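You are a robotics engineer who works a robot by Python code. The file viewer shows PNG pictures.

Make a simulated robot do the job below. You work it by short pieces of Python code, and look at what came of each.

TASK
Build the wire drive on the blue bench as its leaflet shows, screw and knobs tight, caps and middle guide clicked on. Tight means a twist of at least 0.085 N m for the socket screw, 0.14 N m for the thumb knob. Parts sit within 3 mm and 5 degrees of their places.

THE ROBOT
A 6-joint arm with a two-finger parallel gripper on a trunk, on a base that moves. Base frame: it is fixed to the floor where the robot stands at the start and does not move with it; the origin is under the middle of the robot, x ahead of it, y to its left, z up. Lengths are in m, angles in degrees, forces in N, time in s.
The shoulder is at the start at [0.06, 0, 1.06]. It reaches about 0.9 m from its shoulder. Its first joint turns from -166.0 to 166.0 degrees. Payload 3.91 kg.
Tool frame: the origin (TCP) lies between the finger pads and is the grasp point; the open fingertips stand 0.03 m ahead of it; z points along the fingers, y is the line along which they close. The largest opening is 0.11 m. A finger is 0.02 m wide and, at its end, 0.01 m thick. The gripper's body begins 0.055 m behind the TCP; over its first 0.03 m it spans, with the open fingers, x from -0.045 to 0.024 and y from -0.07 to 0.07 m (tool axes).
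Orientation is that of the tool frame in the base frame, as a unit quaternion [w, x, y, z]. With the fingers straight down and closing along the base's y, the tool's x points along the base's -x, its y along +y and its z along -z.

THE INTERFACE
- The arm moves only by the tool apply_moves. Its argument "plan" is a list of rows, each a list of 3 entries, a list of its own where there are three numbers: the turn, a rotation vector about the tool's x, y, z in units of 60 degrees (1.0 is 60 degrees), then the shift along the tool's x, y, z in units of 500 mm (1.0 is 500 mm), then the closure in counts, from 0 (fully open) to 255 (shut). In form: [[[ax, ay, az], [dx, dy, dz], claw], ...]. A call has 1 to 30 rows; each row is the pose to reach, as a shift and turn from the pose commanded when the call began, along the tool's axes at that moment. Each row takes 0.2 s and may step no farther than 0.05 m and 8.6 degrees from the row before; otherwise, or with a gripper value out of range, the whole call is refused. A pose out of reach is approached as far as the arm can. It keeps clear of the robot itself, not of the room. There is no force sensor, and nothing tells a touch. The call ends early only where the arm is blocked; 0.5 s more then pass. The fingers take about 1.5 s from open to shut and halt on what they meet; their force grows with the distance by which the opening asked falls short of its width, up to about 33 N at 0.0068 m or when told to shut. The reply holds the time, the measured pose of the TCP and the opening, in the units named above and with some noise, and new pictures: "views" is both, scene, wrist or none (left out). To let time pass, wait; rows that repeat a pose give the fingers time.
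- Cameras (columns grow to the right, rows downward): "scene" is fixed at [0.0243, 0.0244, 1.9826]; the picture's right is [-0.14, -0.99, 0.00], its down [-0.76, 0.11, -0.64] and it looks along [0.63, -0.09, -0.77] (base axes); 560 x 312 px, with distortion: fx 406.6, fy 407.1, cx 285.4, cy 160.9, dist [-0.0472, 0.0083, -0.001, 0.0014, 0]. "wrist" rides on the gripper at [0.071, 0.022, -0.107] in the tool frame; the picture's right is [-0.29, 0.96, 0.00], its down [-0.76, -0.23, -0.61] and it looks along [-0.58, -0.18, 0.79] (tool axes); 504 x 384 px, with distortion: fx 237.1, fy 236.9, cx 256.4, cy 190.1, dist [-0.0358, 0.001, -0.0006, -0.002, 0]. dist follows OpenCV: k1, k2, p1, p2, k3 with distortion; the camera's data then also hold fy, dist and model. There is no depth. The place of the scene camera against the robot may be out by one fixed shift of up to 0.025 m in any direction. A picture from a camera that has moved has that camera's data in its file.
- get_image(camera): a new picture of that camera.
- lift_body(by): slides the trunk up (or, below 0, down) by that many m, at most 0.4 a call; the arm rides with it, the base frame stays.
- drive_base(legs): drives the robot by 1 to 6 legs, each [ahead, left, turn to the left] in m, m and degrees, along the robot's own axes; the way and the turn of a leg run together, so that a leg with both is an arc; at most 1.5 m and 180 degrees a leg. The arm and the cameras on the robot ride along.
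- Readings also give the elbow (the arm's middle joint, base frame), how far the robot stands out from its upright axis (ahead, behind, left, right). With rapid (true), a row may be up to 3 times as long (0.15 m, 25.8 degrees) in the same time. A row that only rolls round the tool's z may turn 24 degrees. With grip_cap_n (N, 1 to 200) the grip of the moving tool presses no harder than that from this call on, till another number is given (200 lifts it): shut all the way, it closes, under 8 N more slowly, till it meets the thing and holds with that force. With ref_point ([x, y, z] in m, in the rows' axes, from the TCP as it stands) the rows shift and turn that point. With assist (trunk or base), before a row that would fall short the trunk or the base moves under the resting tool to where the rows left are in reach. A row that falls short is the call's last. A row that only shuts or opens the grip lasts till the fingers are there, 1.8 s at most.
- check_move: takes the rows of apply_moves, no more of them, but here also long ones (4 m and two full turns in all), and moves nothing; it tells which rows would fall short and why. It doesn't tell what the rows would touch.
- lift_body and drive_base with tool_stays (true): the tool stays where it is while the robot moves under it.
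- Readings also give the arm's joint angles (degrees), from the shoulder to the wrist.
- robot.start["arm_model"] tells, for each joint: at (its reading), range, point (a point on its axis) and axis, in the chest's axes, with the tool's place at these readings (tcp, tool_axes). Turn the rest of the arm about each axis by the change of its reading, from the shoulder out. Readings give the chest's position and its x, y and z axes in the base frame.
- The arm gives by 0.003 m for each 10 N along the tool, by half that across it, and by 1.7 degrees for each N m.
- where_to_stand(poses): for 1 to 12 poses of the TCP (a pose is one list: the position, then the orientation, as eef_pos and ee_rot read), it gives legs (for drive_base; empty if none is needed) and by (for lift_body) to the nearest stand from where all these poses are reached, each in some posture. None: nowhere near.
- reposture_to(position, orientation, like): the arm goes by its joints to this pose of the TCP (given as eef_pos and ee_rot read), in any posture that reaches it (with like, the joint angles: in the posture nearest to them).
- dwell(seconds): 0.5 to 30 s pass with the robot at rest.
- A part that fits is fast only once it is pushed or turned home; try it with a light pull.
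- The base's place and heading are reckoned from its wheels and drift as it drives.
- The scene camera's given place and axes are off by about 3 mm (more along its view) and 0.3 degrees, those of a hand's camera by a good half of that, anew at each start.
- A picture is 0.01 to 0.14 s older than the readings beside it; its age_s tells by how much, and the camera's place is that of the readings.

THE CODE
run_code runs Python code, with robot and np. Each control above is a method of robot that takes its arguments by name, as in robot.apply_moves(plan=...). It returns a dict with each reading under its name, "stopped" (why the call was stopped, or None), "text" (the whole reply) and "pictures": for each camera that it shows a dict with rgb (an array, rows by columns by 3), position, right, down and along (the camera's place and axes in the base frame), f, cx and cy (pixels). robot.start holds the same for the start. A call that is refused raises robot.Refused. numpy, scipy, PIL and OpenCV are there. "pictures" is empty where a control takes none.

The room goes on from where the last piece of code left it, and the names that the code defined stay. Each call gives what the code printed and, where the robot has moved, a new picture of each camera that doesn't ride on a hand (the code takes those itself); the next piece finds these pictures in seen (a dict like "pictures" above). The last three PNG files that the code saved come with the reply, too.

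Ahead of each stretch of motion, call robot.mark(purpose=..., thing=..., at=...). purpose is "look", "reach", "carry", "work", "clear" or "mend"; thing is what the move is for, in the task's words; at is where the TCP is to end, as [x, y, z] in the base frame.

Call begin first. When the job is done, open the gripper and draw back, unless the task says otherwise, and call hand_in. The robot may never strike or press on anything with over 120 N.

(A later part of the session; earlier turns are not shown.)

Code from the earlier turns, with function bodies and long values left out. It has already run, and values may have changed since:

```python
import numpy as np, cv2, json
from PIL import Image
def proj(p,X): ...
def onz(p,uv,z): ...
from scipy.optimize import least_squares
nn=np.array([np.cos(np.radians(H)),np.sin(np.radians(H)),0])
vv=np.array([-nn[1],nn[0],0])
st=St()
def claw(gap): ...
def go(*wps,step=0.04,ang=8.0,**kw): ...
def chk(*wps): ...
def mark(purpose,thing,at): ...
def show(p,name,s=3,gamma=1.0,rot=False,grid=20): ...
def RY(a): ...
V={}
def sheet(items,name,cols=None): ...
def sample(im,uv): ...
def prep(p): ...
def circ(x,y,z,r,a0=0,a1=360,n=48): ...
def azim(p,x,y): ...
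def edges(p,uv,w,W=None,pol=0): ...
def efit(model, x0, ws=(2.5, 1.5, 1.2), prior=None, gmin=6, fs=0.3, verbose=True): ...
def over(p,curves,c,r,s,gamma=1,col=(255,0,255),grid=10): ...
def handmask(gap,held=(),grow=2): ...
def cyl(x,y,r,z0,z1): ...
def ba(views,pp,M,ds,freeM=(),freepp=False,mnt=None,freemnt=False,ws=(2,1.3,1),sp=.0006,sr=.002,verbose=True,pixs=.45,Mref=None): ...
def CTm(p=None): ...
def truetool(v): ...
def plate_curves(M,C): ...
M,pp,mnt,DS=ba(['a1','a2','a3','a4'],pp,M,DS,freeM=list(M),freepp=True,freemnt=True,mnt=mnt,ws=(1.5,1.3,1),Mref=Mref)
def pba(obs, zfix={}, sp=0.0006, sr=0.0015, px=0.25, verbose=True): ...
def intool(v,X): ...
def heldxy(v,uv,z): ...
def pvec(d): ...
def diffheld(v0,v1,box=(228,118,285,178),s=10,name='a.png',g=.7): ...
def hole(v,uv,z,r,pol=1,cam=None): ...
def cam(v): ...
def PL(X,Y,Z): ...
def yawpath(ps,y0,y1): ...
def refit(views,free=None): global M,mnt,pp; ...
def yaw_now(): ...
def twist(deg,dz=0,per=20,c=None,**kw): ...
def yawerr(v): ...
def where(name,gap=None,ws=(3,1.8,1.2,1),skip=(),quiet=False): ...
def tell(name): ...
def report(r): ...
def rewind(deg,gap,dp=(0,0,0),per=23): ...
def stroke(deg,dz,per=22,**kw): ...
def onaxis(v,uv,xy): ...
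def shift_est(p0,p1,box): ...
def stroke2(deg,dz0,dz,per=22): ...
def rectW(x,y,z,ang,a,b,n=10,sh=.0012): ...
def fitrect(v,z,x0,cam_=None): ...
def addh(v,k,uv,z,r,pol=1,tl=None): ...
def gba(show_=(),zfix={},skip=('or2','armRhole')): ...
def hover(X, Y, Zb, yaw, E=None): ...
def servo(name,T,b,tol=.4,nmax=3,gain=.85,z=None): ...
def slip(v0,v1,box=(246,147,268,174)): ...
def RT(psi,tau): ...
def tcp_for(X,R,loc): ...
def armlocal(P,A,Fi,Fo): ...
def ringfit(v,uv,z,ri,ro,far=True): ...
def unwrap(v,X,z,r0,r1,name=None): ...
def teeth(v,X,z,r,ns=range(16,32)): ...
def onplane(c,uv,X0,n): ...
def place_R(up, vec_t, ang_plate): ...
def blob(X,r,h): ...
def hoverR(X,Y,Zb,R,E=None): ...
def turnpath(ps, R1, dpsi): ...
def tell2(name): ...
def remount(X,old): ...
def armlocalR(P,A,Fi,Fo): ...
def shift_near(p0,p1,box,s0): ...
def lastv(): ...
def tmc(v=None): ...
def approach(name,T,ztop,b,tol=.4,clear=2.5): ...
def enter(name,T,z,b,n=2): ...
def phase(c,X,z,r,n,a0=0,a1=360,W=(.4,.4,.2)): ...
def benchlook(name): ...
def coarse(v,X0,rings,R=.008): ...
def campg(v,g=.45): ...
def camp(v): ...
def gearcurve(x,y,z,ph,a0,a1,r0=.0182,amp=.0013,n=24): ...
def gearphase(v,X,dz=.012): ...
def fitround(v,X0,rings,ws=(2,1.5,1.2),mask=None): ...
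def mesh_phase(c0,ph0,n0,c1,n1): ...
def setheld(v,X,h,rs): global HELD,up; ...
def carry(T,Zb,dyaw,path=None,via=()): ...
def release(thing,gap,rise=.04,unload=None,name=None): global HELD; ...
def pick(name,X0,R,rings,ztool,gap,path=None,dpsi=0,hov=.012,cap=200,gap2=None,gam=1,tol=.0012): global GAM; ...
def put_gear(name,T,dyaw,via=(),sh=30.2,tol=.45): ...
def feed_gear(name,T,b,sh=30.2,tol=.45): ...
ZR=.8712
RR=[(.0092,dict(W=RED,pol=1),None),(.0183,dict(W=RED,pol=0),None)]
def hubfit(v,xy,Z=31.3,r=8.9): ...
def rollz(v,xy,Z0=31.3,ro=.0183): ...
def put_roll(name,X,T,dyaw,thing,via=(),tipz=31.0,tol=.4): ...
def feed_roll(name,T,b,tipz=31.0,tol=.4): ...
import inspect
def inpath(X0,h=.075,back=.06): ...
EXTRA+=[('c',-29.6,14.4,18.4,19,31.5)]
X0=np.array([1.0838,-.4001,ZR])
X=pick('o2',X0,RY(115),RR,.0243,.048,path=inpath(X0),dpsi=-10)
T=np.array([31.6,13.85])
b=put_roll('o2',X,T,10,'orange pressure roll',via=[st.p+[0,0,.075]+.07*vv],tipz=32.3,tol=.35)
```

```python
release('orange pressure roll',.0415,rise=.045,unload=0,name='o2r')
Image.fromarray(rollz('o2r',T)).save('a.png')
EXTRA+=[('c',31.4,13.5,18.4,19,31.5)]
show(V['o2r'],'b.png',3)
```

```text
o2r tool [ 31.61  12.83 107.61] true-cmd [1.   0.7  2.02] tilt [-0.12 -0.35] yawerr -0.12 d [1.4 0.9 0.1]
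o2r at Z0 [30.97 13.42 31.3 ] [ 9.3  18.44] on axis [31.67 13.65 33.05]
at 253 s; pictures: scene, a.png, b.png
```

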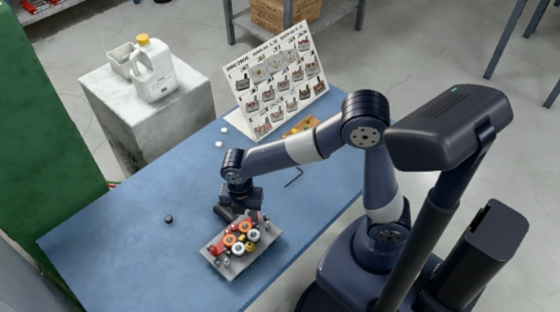

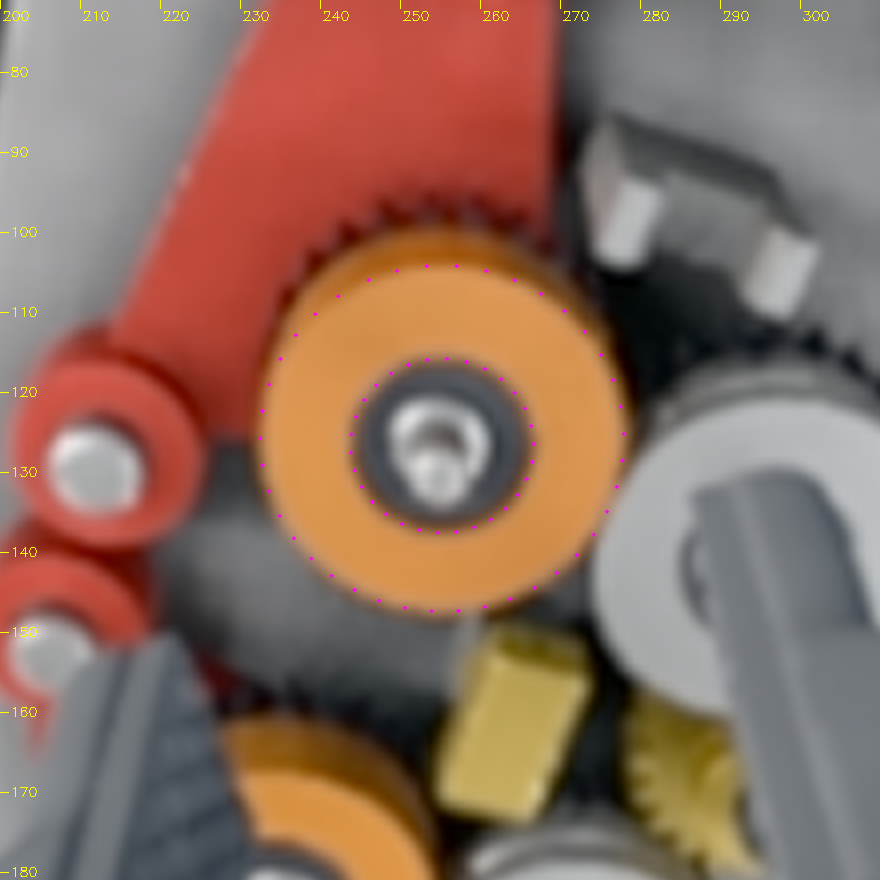

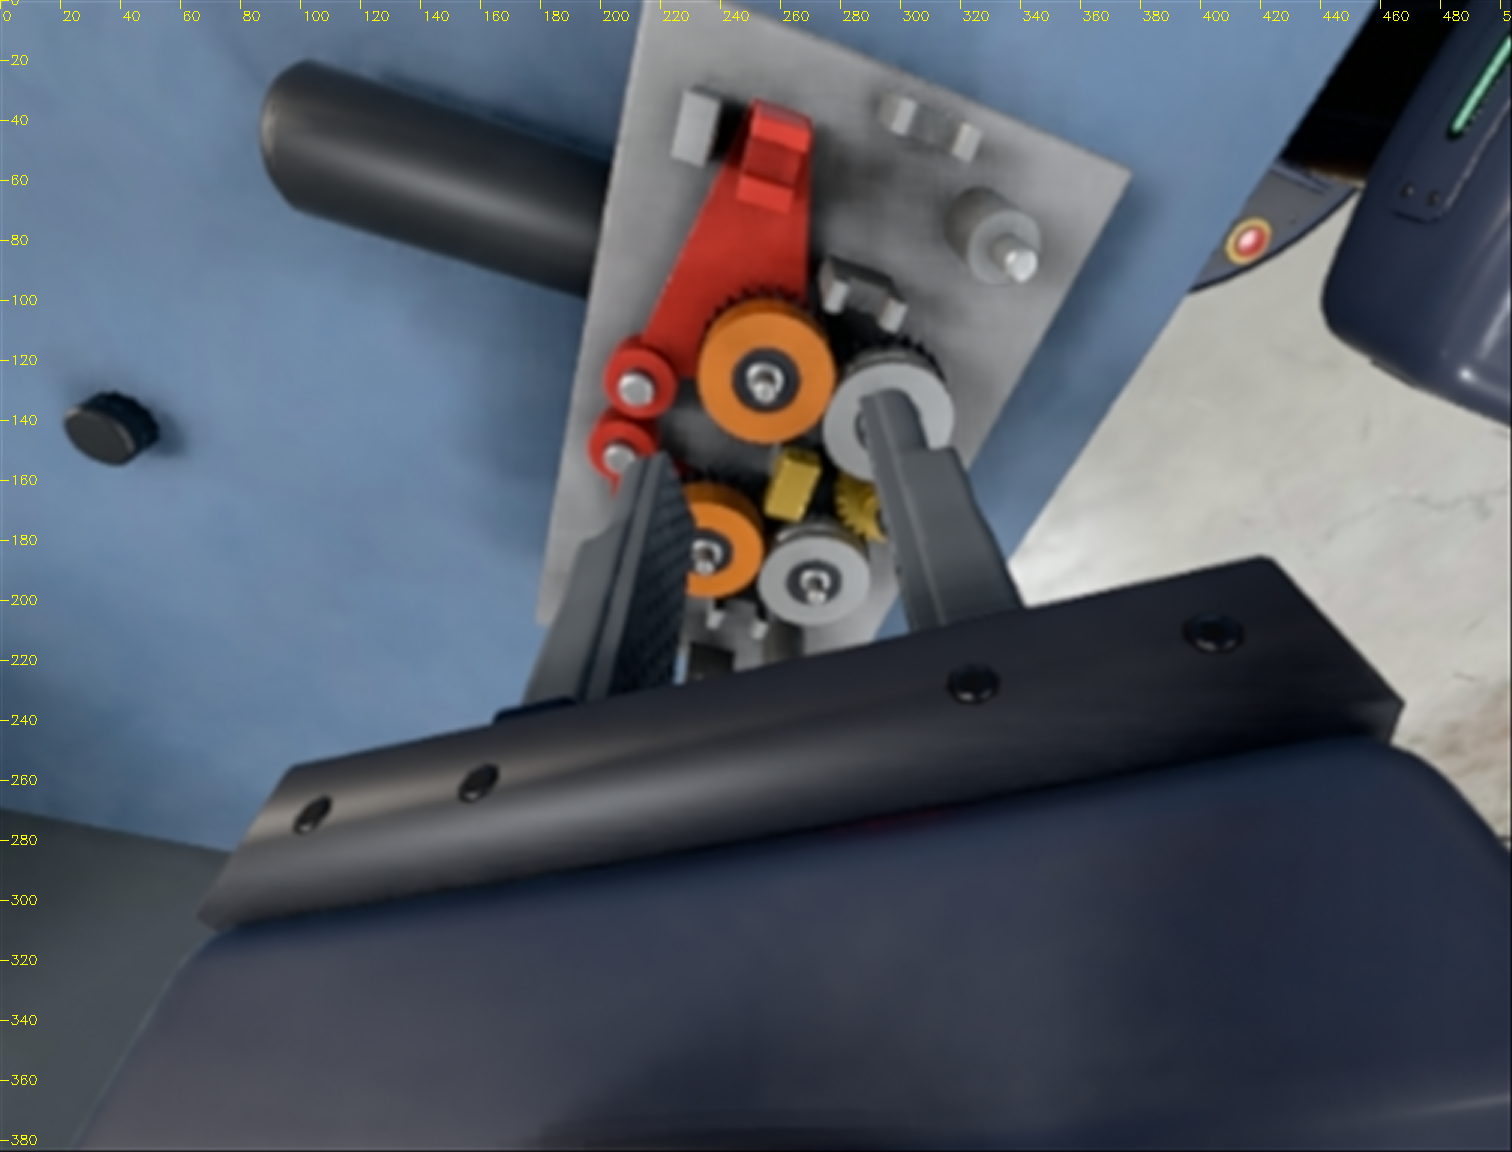

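```python
K1=onz(camp('o2r'),(34,143),.874);print(K1)
vis=[]
for v in V:
    try:
        if v not in DS or V[v]['rgb'].shape[1]!=504: continue
        c=camp(v);u=proj(c,K1)
        if (K1-c['position'])@c['along']>0 and 18<u[0]<486 and 18<u[1]<366 and handmask(V[v]['read']['finger_gap'],grow=8)[int(u[1]),int(u[0])]==0: vis.append((v,np.round(u),round(np.linalg.norm(K1-c['position']),3)))
    except Exception as e: print(v,e)
print(vis)
```

```text
[0.7518 0.3001 0.874 ]
w2 'read'
[('a1', array([147., 210.]), np.float64(0.468)), ('a2', array([101., 199.]), np.float64(0.45)), ('a3', array([ 84., 229.]), np.float64(0.409)), ('g1a', array([ 56., 191.]), np.float64(0.388)), ('g1b', array([ 44., 200.]), np.float64(0.375)), ('g1c', array([ 39., 204.]), np.float64(0.37)), ('g1e', array([ 35., 209.]), np.float64(0.366)), ('g1f', array([ 33., 210.]), np.float64(0.365)), ('g1i', array([ 30., 213.]), np.float64(0.362)), ('g2a', array([102., 238.]), np.float64(0.417)), ('g2r', array([106., 232.]), np.float64(0.418)), ('g3v', array([118., 185.]), np.float64(0.346)), ('g3a', array([ 95., 202.]), np.float64(0.362)), ('g3b', array([ 89., 210.]), np.float64(0.354)), ('g3b_0', array([ 90., 210.]), np.float64(0.354)), ('g3b_1', array([ 88., 210.]), np.float64(0.353)), ('g3b_2', array([ 89., 209.]), np.float64(0.353)), ('g3c', array([ 85., 214.]), np.float64(0.348)), ('g3e', array([ 80., 220.]), np.float64(0.342)), ('g3f', array([ 77., 224.]), np.float64(0.338)), ('g3r', array([ 99., 197.]), np.float64(0.371)), ('g4a', array([116., 227.]), np.float64(0.386)), ('g4b', array([110., 236.]), np.float64(0.38)), ('g4b_0', array([110., 236.]), np.float64(0.38)), ('g4b_1', array([109., 236.]), np.float64(0.379)), ('g4c', array([106., 240.]), np.float64(0.375)), ('g4r', array([120., 224.]), np.float64(0.396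)), ('o1h', array([ 25., 349.]), np.float64(0.631)), ('o1d', array([ 18., 361.]), np.float64(0.627)), ('o1r', array([26., 95.]), np.float64(0.346)), ('o2a', array([ 23., 152.]), np.float64(0.359)), ('o2r', array([ 34., 143.]), np.float64(0.374))]
at 253 s; pictures: none, as the robot has not moved
```

```python
vs=['g1a','g2r','g3v','g3a','g3r','g4r','o1r','o2a','o2r','a2']
ims=[over(cam(v),[],proj(camp(v),K1),21,8,.55,grid=10) for v in vs]
sheet(ims,'a.png',cols=5)
K2=np.array([.9985,-.4244,.874]);vis=[]
for v in V:
    try:
        if V[v]['rgb'].shape[1]!=504 or 'read' not in V[v]: continue
        c=camp(v) if v in DS else cam(v);u=proj(c,K2)
        if (K2-c['position'])@c['along']>0.1 and 18<u[0]<486 and 18<u[1]<366 and handmask(V[v]['read']['finger_gap'],grow=8)[int(u[1]),int(u[0])]==0: vis.append((v,np.round(u),round(np.linalg.norm(K2-c['position']),3)))
    except Exception as e: print(v,e)
print(vis)
```

```text
[('m1', array([261.,  65.]), np.float64(0.239)), ('m3', array([404., 155.]), np.float64(0.207)), ('r2', array([141.,  40.]), np.float64(0.186)), ('r3', array([103.,  52.]), np.float64(0.157)), ('r4', array([109.,  51.]), np.float64(0.157)), ('r5', array([136.,  42.]), np.float64(0.187))]
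at 253 s; pictures: a.png
```

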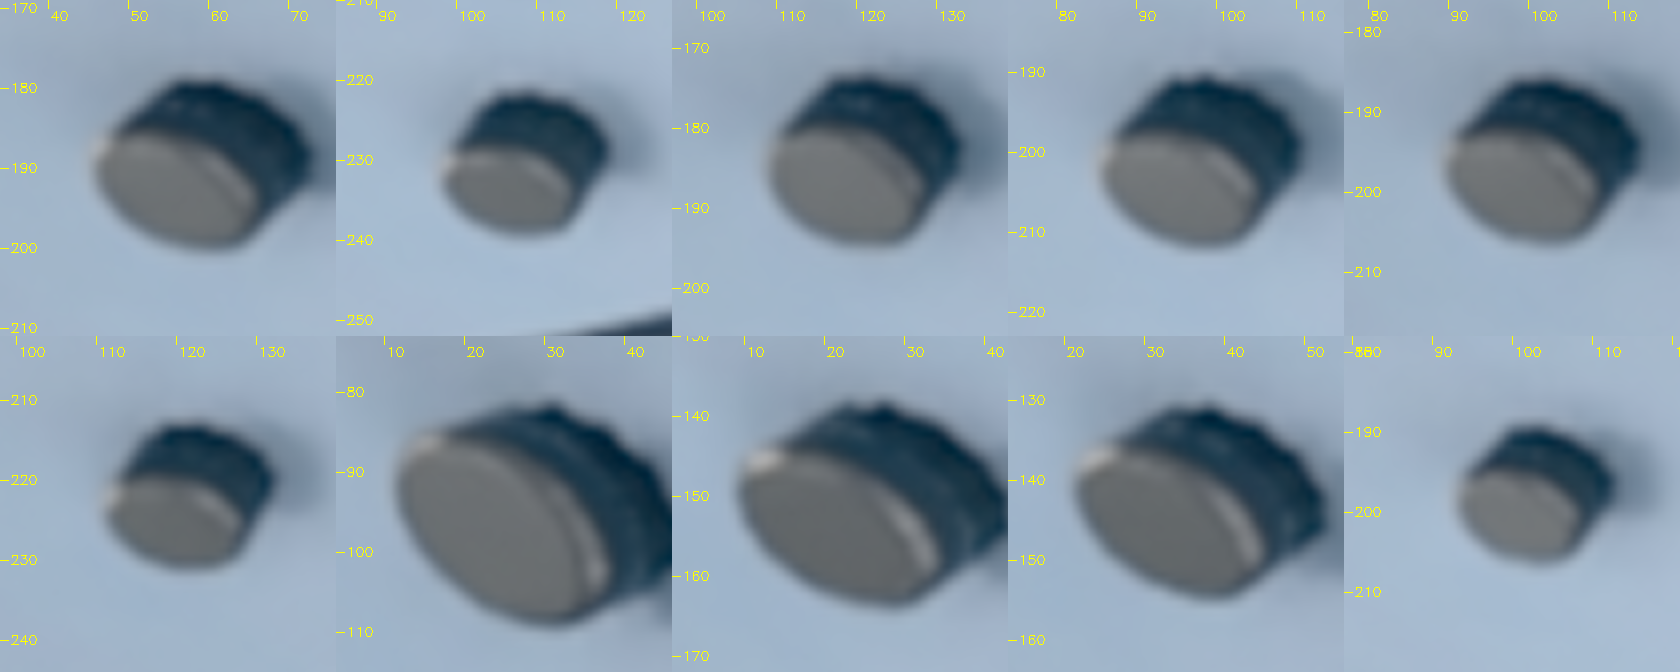

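```python
vs2=['m1','m3','r2','r3','r4','r5']
ims=[over(cam(v),[],proj(camp(v) if v in DS else cam(v),K2),34,8,.5,grid=10) for v in vs2]
sheet(ims,'a.png',cols=3)
print([v in DS for v in vs2])
```

```text
[True, True, True, True, False, False]
at 253 s; pictures: a.png
```

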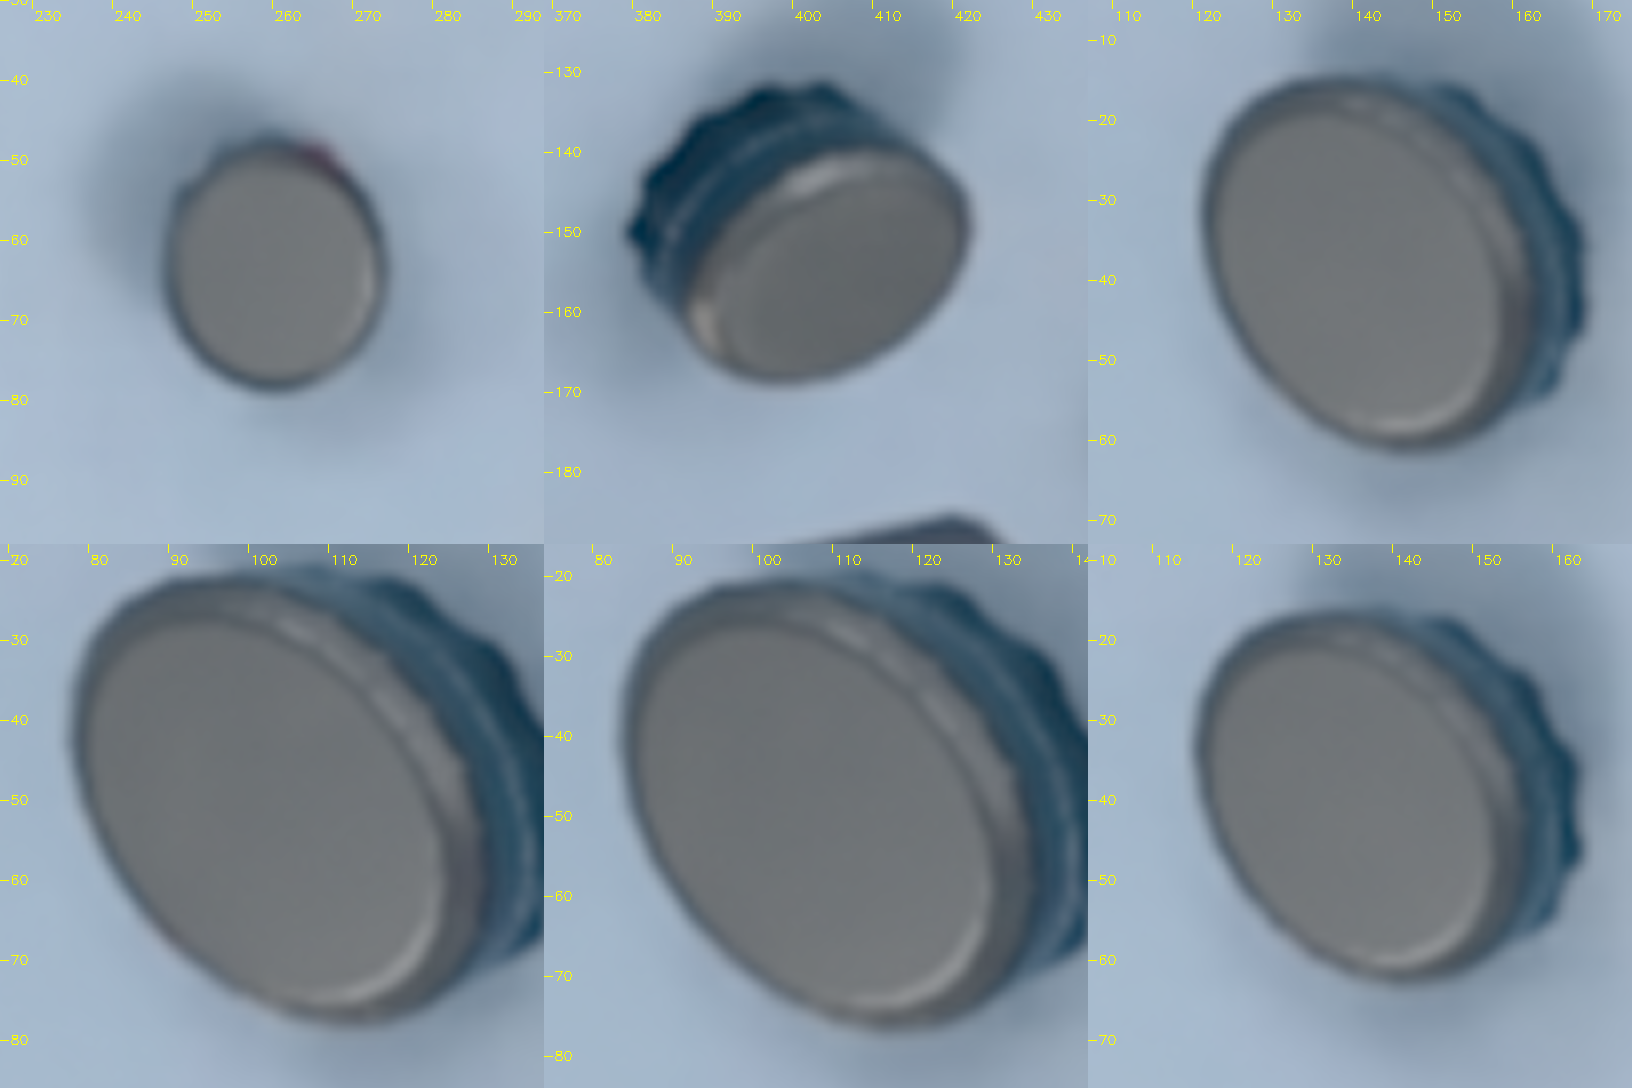

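```python
BLUE=(0,.3,.7)
def knobfit(vs,X0,r0=.0118,zb=.8587,half=80):
    cs=[camp(v) for v in vs];az=[azim(c,*X0[:2]) for c in cs]
    def m(x):
        o=[]
        for c,a in zip(cs,az):
            o.append((c,circ(x[0],x[1],x[2],x[3],a+180-half,a+180+half,28),dict(W=BLUE,pol=-1)))
        return o
    x=efit(m,[X0[0],X0[1],X0[2],r0],ws=(3,2,1.2))
    return x,[over(c,[it[1],circ(x[0],x[1],zb,x[3]+.001,a-80,a+80,20)],proj(c,x[:3]),34,6,.5,grid=0) for c,it,a in zip(cs,m(x),az)]
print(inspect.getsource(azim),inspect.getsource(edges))
x,ims=knobfit(['m1','m3','r2','r3'],K2);print(x)
x1,ims1=knobfit(['g1a','g2r','g3v','g3a','g3r','g4r','o1r','o2a','o2r'],K1);print(x1)
sheet(ims+ims1[:3]+ims1[-1:],'a.png',cols=4)
```

```text
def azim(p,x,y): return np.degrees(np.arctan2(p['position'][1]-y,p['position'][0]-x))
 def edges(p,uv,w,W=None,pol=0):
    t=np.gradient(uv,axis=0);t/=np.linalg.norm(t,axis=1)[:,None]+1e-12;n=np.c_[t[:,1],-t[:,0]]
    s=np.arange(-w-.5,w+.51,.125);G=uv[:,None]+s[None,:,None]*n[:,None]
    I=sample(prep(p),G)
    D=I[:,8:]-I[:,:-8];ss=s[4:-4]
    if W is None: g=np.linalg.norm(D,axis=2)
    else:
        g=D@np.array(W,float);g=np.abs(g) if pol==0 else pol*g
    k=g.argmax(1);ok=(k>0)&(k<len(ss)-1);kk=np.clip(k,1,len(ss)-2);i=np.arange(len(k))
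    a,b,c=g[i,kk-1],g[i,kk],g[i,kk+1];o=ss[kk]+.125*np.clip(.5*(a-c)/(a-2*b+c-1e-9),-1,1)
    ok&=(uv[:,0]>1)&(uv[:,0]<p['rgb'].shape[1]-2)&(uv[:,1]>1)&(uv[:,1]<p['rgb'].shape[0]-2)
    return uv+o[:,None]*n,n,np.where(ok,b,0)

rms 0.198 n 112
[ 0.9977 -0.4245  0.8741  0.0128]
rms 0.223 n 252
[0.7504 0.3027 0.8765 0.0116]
at 253 s; pictures: a.png
```

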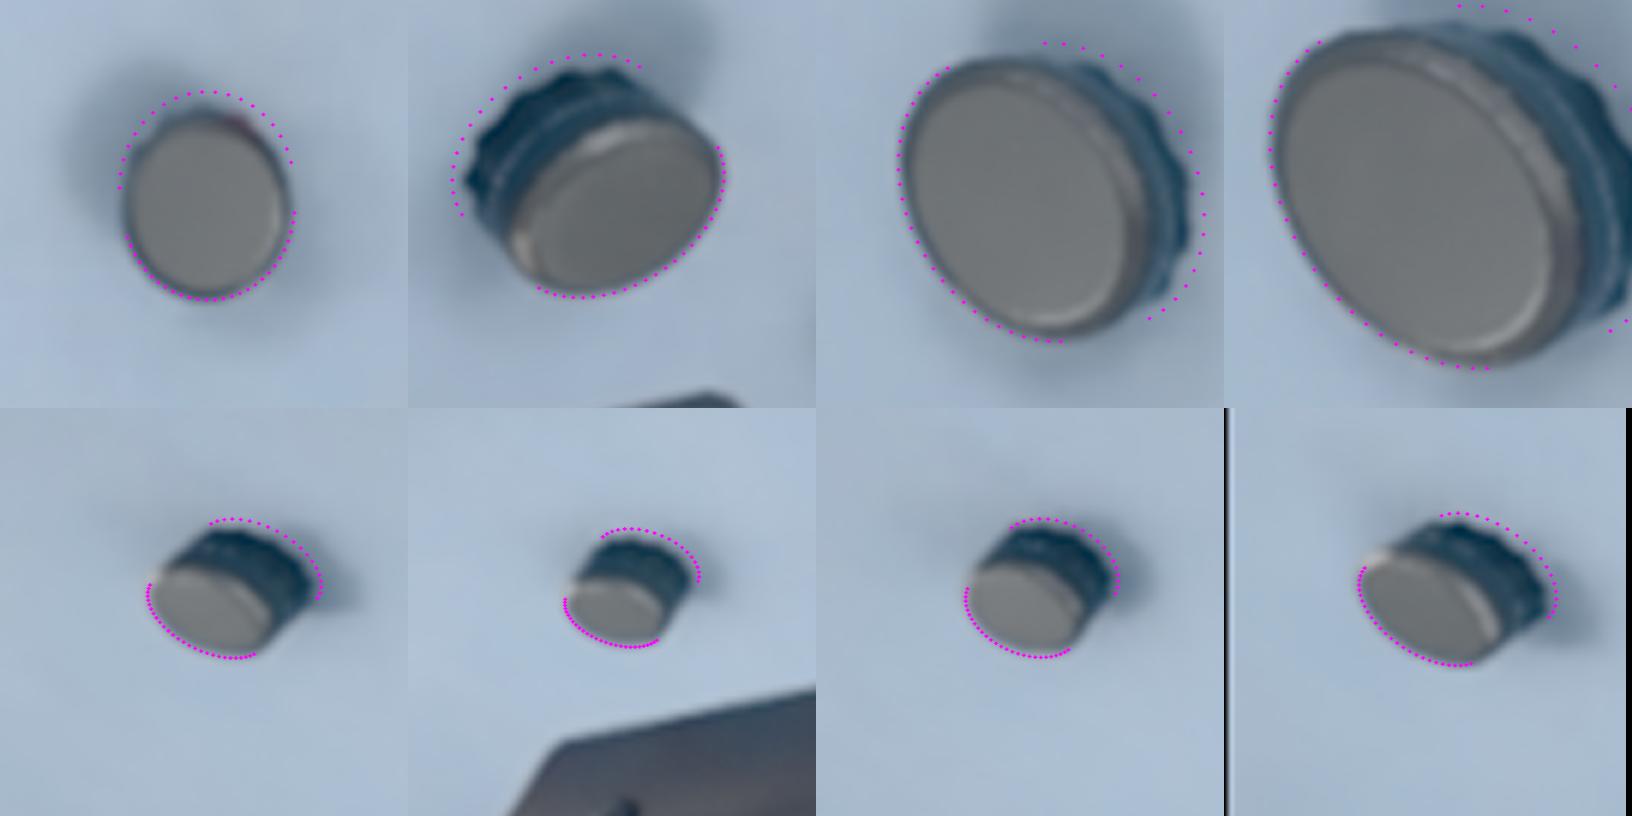

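```python
from scipy.spatial import ConvexHull
def hullpts(c,x,y,prof,n=72):
    P=np.concatenate([circ(x,y,z,r,0,355,n) for r,z in prof]);uv=proj(c,P);h=ConvexHull(uv);return uv[h.vertices],h.equations
def resamp(poly,n=80):
    p=np.r_[poly,poly[:1]];L=np.r_[0,np.cumsum(np.linalg.norm(np.diff(p,axis=0),axis=1))];t=np.linspace(0,L[-1],n,endpoint=False)
    return np.c_[np.interp(t,L,p[:,0]),np.interp(t,L,p[:,1])]
def silfit(vs,model,x0,W=BLUE,pol=1,ws=(3,2,1.3),prior=None,masks=None,gmin=5,gam=1):
    # model(x,i)->(x,y,profile); pol=1: darker inside
    cs=[campg(v,gam) if isinstance(v,str) else v for v in vs];x=np.array(x0,float)
    for w in ws:
        E=[]
        for i,c in enumerate(cs):
            uv=resamp(hullpts(c,*model(x,i))[0]);e,n,g=edges(c,uv,w,W,pol);wt=np.where(g>gmin,np.minimum(g/25,1),0)
            if masks and masks[i] is not None: wt=wt*(masks[i][np.clip(np.round(uv[:,1]).astype(int),0,383),np.clip(np.round(uv[:,0]).astype(int),0,503)]==0)
            E.append((e,wt))
        def f(x):
            r=[]
            for i,(c,(e,wt)) in enumerate(zip(cs,E)):
                eq=hullpts(c,*model(x,i))[1];r.append((e@eq[:,:2].T+eq[:,2]).max(1)*wt)
            if prior: r.append(np.atleast_1d(prior(x)))
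            return np.concatenate(r)
        x=least_squares(f,x,loss='soft_l1',f_scale=.3,x_scale=1e-3,diff_step=None).x
    r=f(x);silfit.rms=float(np.sqrt(np.mean(r[r!=0]**2)));silfit.E=E
    def ims(R=34,s=6,g=.55):
        o=[]
        for i,c in enumerate(cs):
            uv=resamp(hullpts(c,*model(x,i))[0],60);ce=uv.mean(0);im=over(cam(vs[i]) if isinstance(vs[i],str) else c,[],ce,R,s,g,grid=0);o0=np.array([int(ce[0]-R),int(ce[1]-R)])
            for q in (uv-o0)*s: cv2.circle(im,(int(round(q[0]*16)),int(round(q[1]*16))),18,(255,0,255),-1,cv2.LINE_AA,4)
            o.append(im)
        return o
    return x,ims
kprof=lambda zt,r,zb,rb:[(r-.0015,zt),(r,zt-.0015),(rb,zb+.006),(rb,zb)]
x,f=silfit(['m1','m3','r2','r3'],lambda x,i:(x[0],x[1],kprof(x[2],x[3],x[4],x[5])),[.9977,-.4245,.8755,.0122,.859,.0125]);print(x,silfit.rms);i1=f()
x1,f=silfit(['g1a','g2r','g3v','g3a','g3r','g4r','o1r','o2a','o2r'],lambda x,i:(x[0],x[1],kprof(x[2],x[3],x[4],x[5])),[.7504,.3027,.8765,.012,.860,.0122]);print(x1,silfit.rms);i2=f()
sheet(i1+i2[:3]+i2[-1:],'a.png',cols=4)
```

```text
[ 0.9978 -0.4246  0.8756  0.0128  0.8597  0.0125] 0.34967848089859516
[0.7504 0.3023 0.8776 0.0121 0.8615 0.0124] 0.2753734411304551
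at 253 s; pictures: a.png
```

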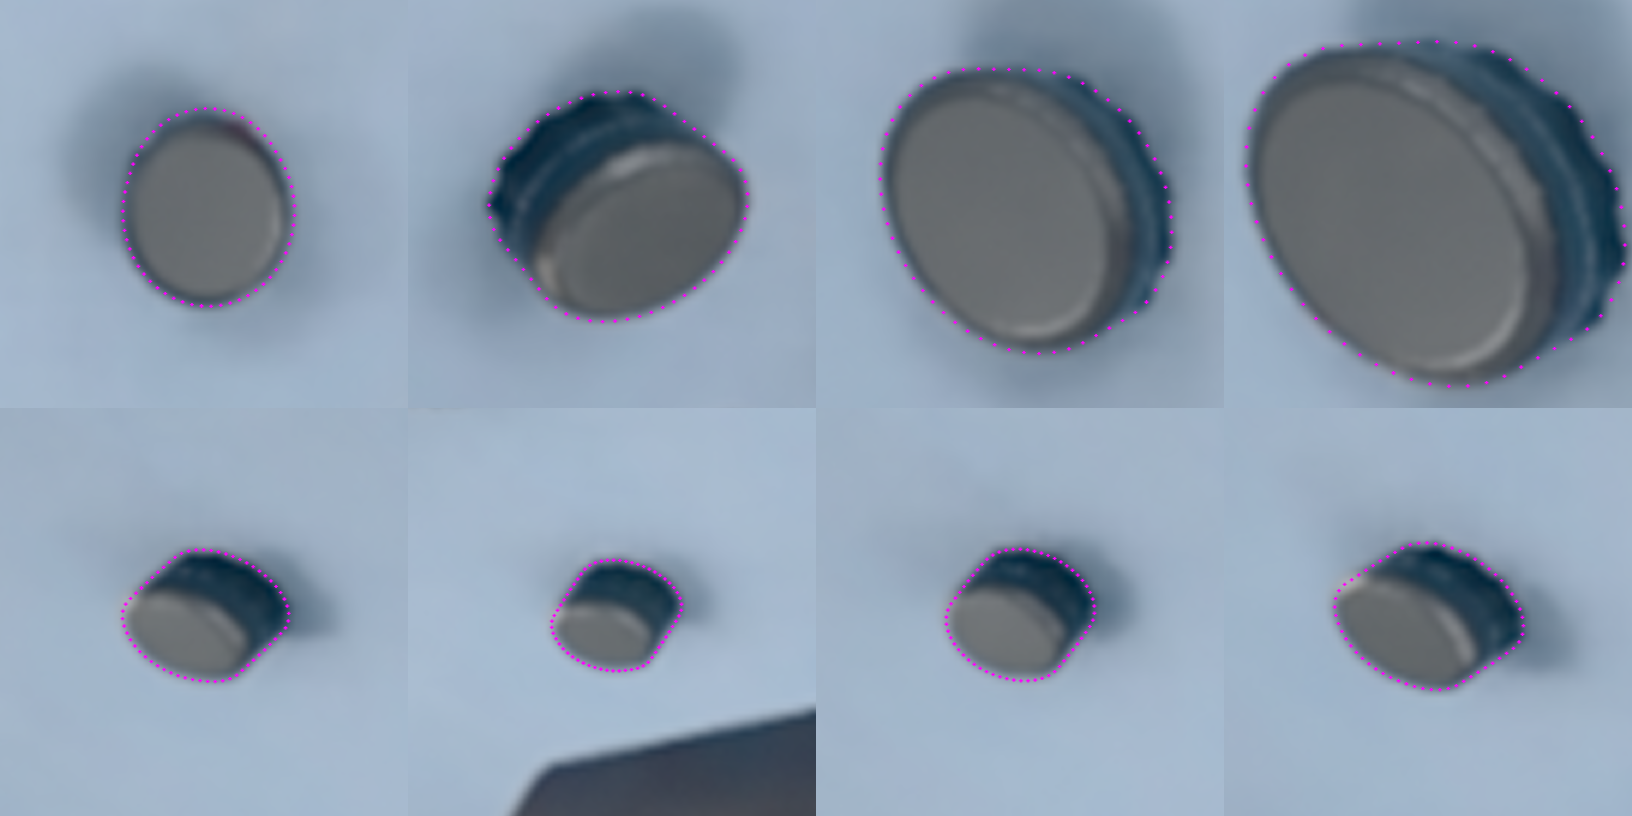

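```python
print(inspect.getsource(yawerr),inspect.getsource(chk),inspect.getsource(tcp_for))
KP=lambda zt,dr=0:kprof(zt,.0126+dr,zt-.016,.0124+dr)
def silpos(v,X0,prof,W=BLUE,pol=1,grow=1,R=.006,gam=1):
    mk=handmask(V[v]['read']['finger_gap'],grow=grow);c=campg(v,gam);prep(c);best=None
    for dx in np.arange(-R,R+1e-6,.001):
        for dy in np.arange(-R,R+1e-6,.001):
            uv=resamp(hullpts(c,X0[0]+dx,X0[1]+dy,prof(X0[2]),24)[0],40);n=uv-uv.mean(0);n/=np.linalg.norm(n,axis=1)[:,None]
            ok=mk[np.clip(np.round(uv[:,1]).astype(int),0,383),np.clip(np.round(uv[:,0]).astype(int),0,503)]==0
            d=pol*((sample(c['pre'],uv+n*1.3)-sample(c['pre'],uv-n*1.3))@np.array(W));s=np.clip(d,-10,30)[ok].mean()
            if best is None or s>best[0]: best=(s,X0[0]+dx,X0[1]+dy)
    x,f=silfit([v],lambda x,i:(x[0],x[1],prof(X0[2],x[2])),[best[1],best[2],0],W=W,pol=pol,ws=(2,1.5,1.2),masks=[mk],prior=lambda x:x[2]/.0003*.5,gam=gam)
    return np.r_[x[:2],X0[2]],x[2],f(36,7)[0]
Eb=np.array([.0009,.0004,.0012])
def hover2(name,X0,R,prof,ztool,gap,path,dpsi,hov=.012,**kw):
    zl=np.array([0,.0002,ztool]);tg=tcp_for(X0,R,zl)-Eb;h=tg-R.apply([0,0,.03-ztool+hov])
    w=turnpath(path+[h],R,dpsi);w[0]['c']=claw(gap)
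    go(*w,step=.045);benchlook(name+'h')
    X,dr,im=silpos(name+'h',X0,prof,**kw);t=truetool(name+'h')[0]
    print('hover: part',X,'moved',np.round((X-X0)*1e3,1),'dr',round(dr*1e3,2),'rms',round(silfit.rms,2),'err',np.round((t-st.p)*1e3,1));sheet([im],'a.png')
    return X
X0=np.array([.7512,.3042,.8752])
mark('reach','thumb knob',X0+[0,0,.019])
d=X0-st.p;d[2]=0
print(st.p)
X=hover2('k1',X0,RY(185),KP,.019,.037,[st.p+d*.45+[0,0,.0],X0-d*.12+[0,0,.075]],60)
```

```text
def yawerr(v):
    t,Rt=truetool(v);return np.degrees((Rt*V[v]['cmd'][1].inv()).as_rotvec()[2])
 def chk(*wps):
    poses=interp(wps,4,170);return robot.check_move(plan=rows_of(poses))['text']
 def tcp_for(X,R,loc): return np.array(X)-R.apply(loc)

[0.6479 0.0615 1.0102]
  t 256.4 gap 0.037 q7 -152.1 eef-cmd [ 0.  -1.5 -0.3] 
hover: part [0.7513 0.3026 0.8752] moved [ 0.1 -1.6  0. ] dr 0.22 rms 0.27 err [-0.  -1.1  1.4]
at 256 s; pictures: scene, a.png
```

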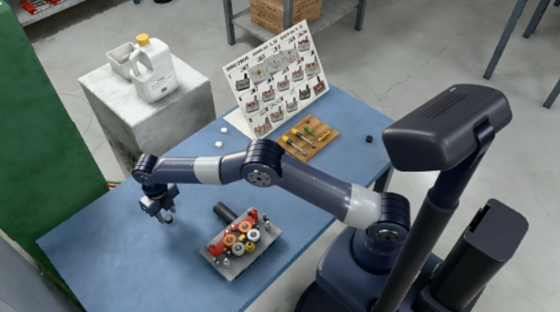

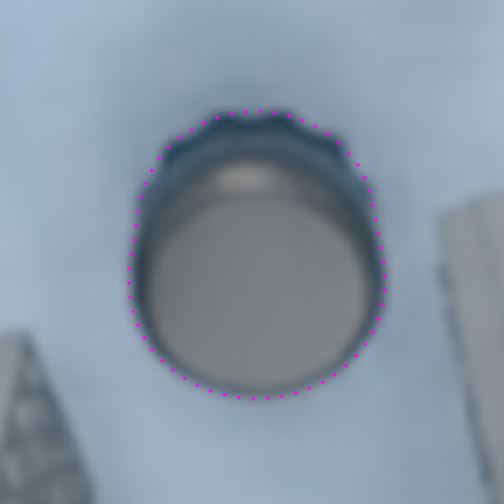

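```python
def grab2(name,X,prof,ztool,cap=200,tol=.0012,**kw):
    R=st.R;zl=np.array([0,.0002,ztool]);t=truetool(name+'h')[0];e=.55*(t-st.p)+.45*Eb;tg=tcp_for(X,R,zl)-e
    go(dict(p=tg-R.apply([0,0,.03-ztool+.002])),dict(p=tg),quiet=True);benchlook(name+'d')
    X,dr,im1=silpos(name+'d',X,prof,R=.004,**kw);loc=intool(name+'d',X);print('down: in tool',np.round(loc*1e3,2),'dr',round(dr*1e3,2),'rms',round(silfit.rms,2))
    sheet([im1],'a.png');assert abs(dr)<.0007
    ws_=[dict(p=st.p+st.R.apply([loc[0],loc[1]-.0002,0])*.8)] if abs(loc[1]-.0002)>tol or abs(loc[0])>.0012 else []
    go(*ws_,dict(c=255),grip_cap_n=cap);benchlook(name+'g');t,Rt=truetool(name+'g')
    X1,dr,im2=silpos(name+'g',np.r_[(t+Rt.apply(zl))[:2],X[2]],prof,R=.003,**kw);print('grip: in tool',np.round(intool(name+'g',X1)*1e3,2),'dr',round(dr*1e3,2),'rms',round(silfit.rms,2))
    sheet([im1,im2],'a.png');return X1
X=grab2('k1',X,KP,.019,cap=22)
```

```text
down: in tool [-0.07 -0.17 18.17] dr 0.32 rms 0.29
  t 258.5 gap 0.025 q7 -152.2 eef-cmd [-0.5 -0.5 -1.3] 
grip: in tool [-0.31  0.12 18.19] dr 0.31 rms 0.28
at 258 s; pictures: scene, a.png
```

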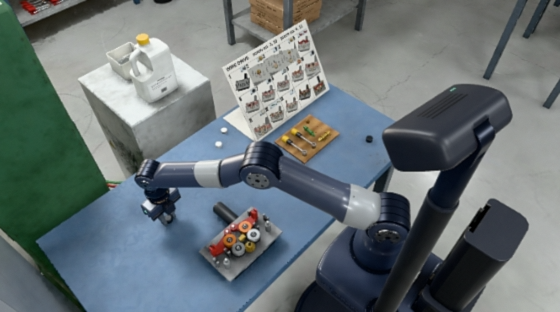

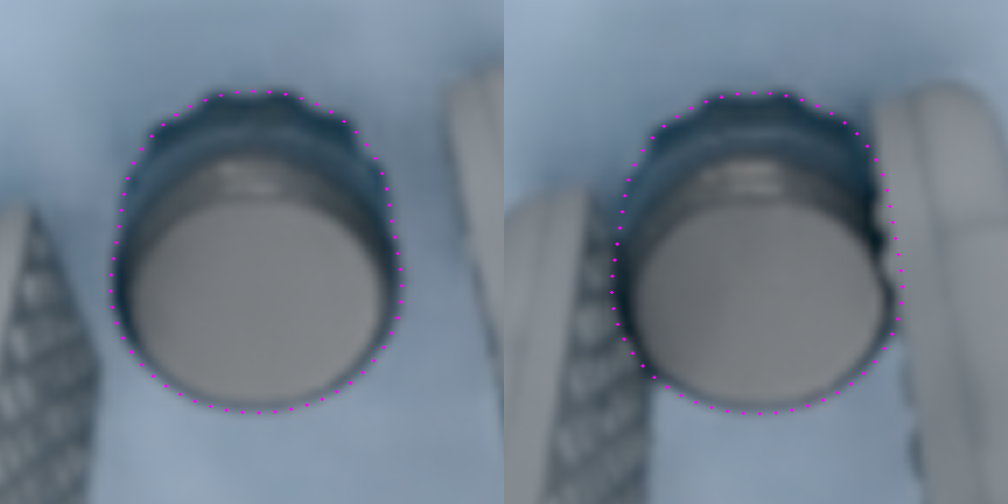

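```python
print({k:np.round(v,2) for k,v in M.items()})
setheld('k1g',X,.016,[(.0131,0,.016)])
T=np.array([-29.9,-23.5])
mark('carry','thumb knob',PL(T[0],T[1],70))
carry(T,50,17,via=[st.p+[0,0,.075]-.03*nn]);b=where('k1a');print(st.last['arm_joints'] if 'arm_joints' in st.last else st.last.keys())
show(V['k1a'],'a.png',3)
```

```text
{'L': np.float64(107.22), 'W': np.float64(66.94), 'sY': np.float64(-37.49), 'sZ': np.float64(21.24), 'sR': np.float64(5.25), 'sH': np.float64(2.17), 'sCR': np.float64(8.32), 'sCZ': np.float64(7.24), 'aX': np.float64(29.94), 'aY': np.float64(-23.53), 'aZ': np.float64(39.09), 'aR': np.float64(2.25), 'aSZ': np.float64(30.16), 'aSR': np.float64(4.38), 'aCR': np.float64(9.57), 'aCZ': np.float64(8.04), 'rX': np.float64(81.84), 'rY': np.float64(-30.82), 'rZ': np.float64(46.5), 'rR': np.float64(3.65), 'rSZ': np.float64(31.82), 'rSR': np.float64(8.84), 'pX': np.float64(11.99), 'pY': np.float64(47.03), 'pZ': np.float64(19.4), 'pR': np.float64(4.34), 'mY': np.float64(-4.92), 'mZ': np.float64(20.12), 'mR': np.float64(2.64), 'mS': np.float64(5.0), 'mSZ': np.float64(12.0), 'c1': np.float64(57.57), 'c2': np.float64(99.23), 'cY': np.float64(-4.96), 'cZ': np.float64(29.47), 'cT': np.float64(3.56), 'cI': np.float64(6.5), 'cO': np.float64(10.07), 'tX': np.float64(81.86), 'tY': np.float64(46.99), 'tZ': np.float64(27.67), 'tA': np.float64(6.82), 'tB': np.float64(3.95)}
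k1a tool [-30.46 -24.33  84.42] true-cmd [ 0.89 -0.44  1.43] tilt [-0.14 -0.06] yawerr -0.10 d [ 0.3  0.  -0.1] HELD [-30.33 -24.64  50.23]
dict_keys(['stopped', 'text', 'time', 'eef_pos', 'ee_rot', 'finger_gap', 'joint angles', 'elbow', "joints allow a turn about the tool's z of", 'trunk travel left (down, up)', 'robot x, y, heading', 'stands out', 'chest position', 'chest axes', 'pictures'])
at 261 s; pictures: scene, a.png
```

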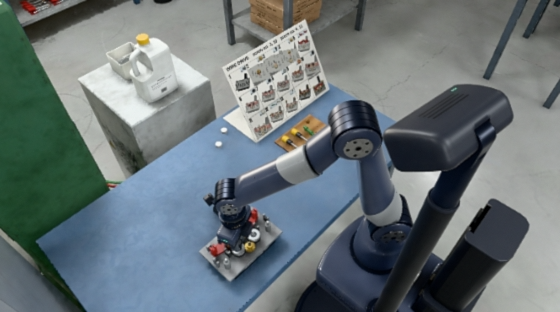

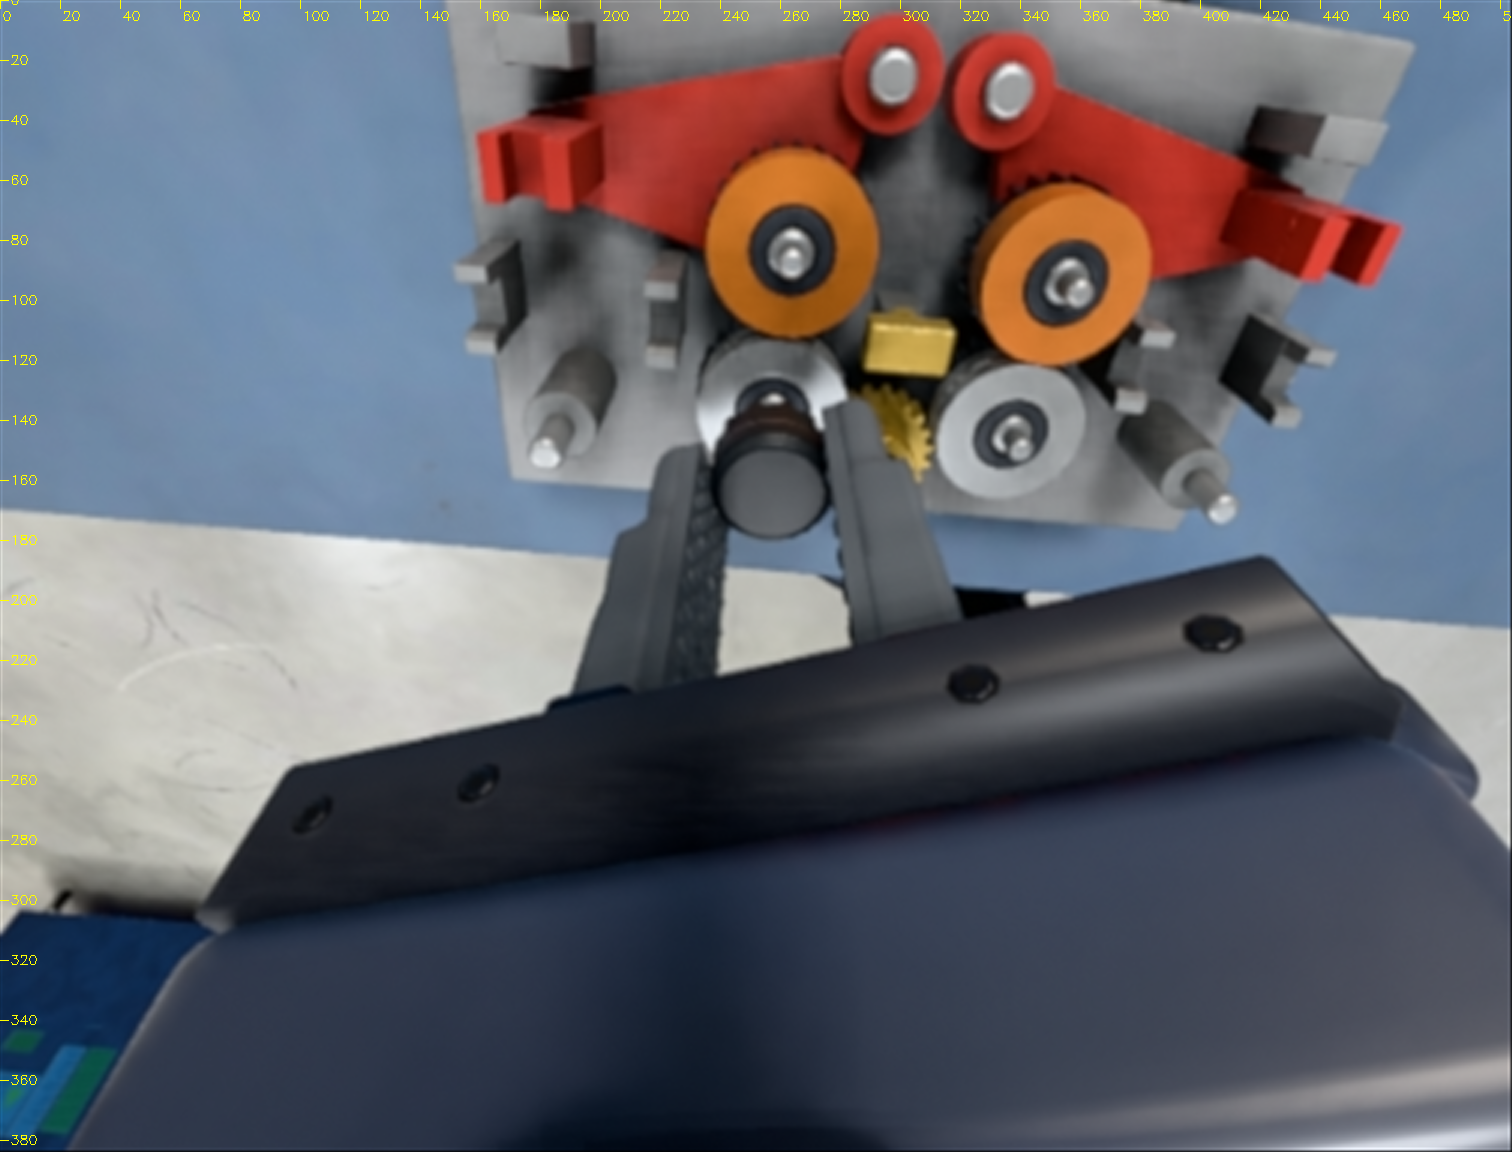

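```python
print(st.last["joints allow a turn about the tool's z of"],st.last['joint angles'])
b=approach('k1b',T,39.6,b,tol=.35)
b=enter('k1c',T,36.5,b)
show(V[lastv()],'a.png',3)
```

```text
[320.0, -10.0] [-45.3, 26.6, 0.0, 95.8, 0.1, 57.4, -156.2]
k1b tool [-30.52 -24.18  76.65] true-cmd [ 0.52 -1.01  1.7 ] tilt [-0.07 -0.16] yawerr -0.13 d [ 0.7 -0.1 -1.2] HELD [-30.36 -24.54  42.46]
k1b_0 tool [-30.12 -23.08  75.74] true-cmd [ 0.57 -0.7   1.53] tilt [-0.13 -0.11] yawerr -0.14 d [ 0.1 -0.   1.2] HELD [-29.99 -23.42  41.55]
k1c tool [-30.32 -22.72  72.71] true-cmd [ 0.32 -0.28  3.54] tilt [-0.06 -0.18] yawerr -0.14 d [-0.2 -0.5 -1. ] HELD [-30.15 -23.09  38.52]
   z lag 2.01
at 263 s; pictures: scene, a.png
```

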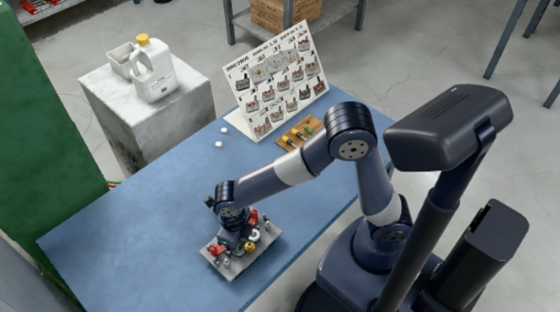

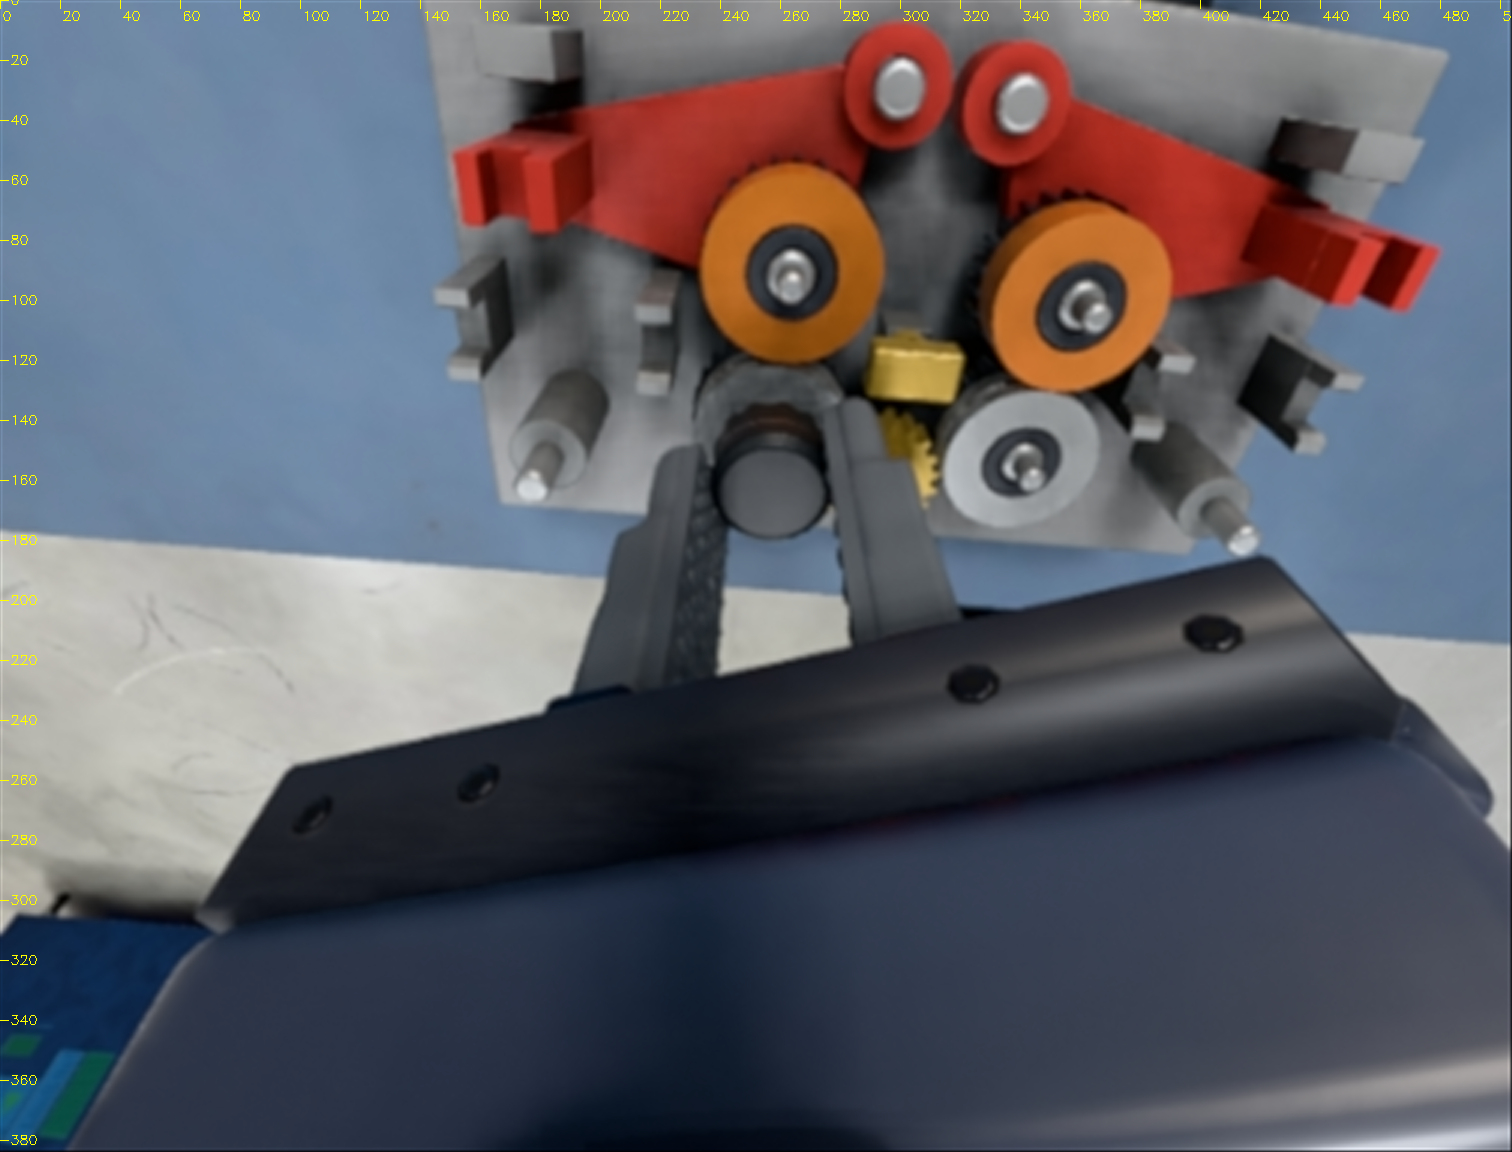

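```python
mark('work','thumb knob',st.p)
twist(-160,0,per=20,quiet=True);b=where('k1d')
twist(-158,-.0003,per=20);b=where('k1e');slip('k1c','k1e',box=(240,140,276,182))
sheet([over(cam(v),[],(257,150),60,5,.6,grid=0) for v in ['k1c','k1d','k1e']],'a.png')
```

```text
k1d tool [-29.74 -22.9   69.36] true-cmd [ 0.91 -0.46  0.2 ] tilt [-0.23 -0.18] yawerr 0.02 d [0.7 0.4 0.2] HELD [-30.17 -22.82  35.17]
  t 267.2 gap 0.025 q7 162.4 eef-cmd [-1.1 -2.2 -0.2] 
k1e tool [-30.02 -23.84  69.51] true-cmd [ 0.62 -1.41  0.65] tilt [ 0.35 -0.04] yawerr -0.42 d [-0.3 -0.2 -1.1] HELD [-29.48 -23.93  35.32]
   part shift in hand px [-3.17 26.63] cost 0.23
at 267 s; pictures: scene, a.png
```

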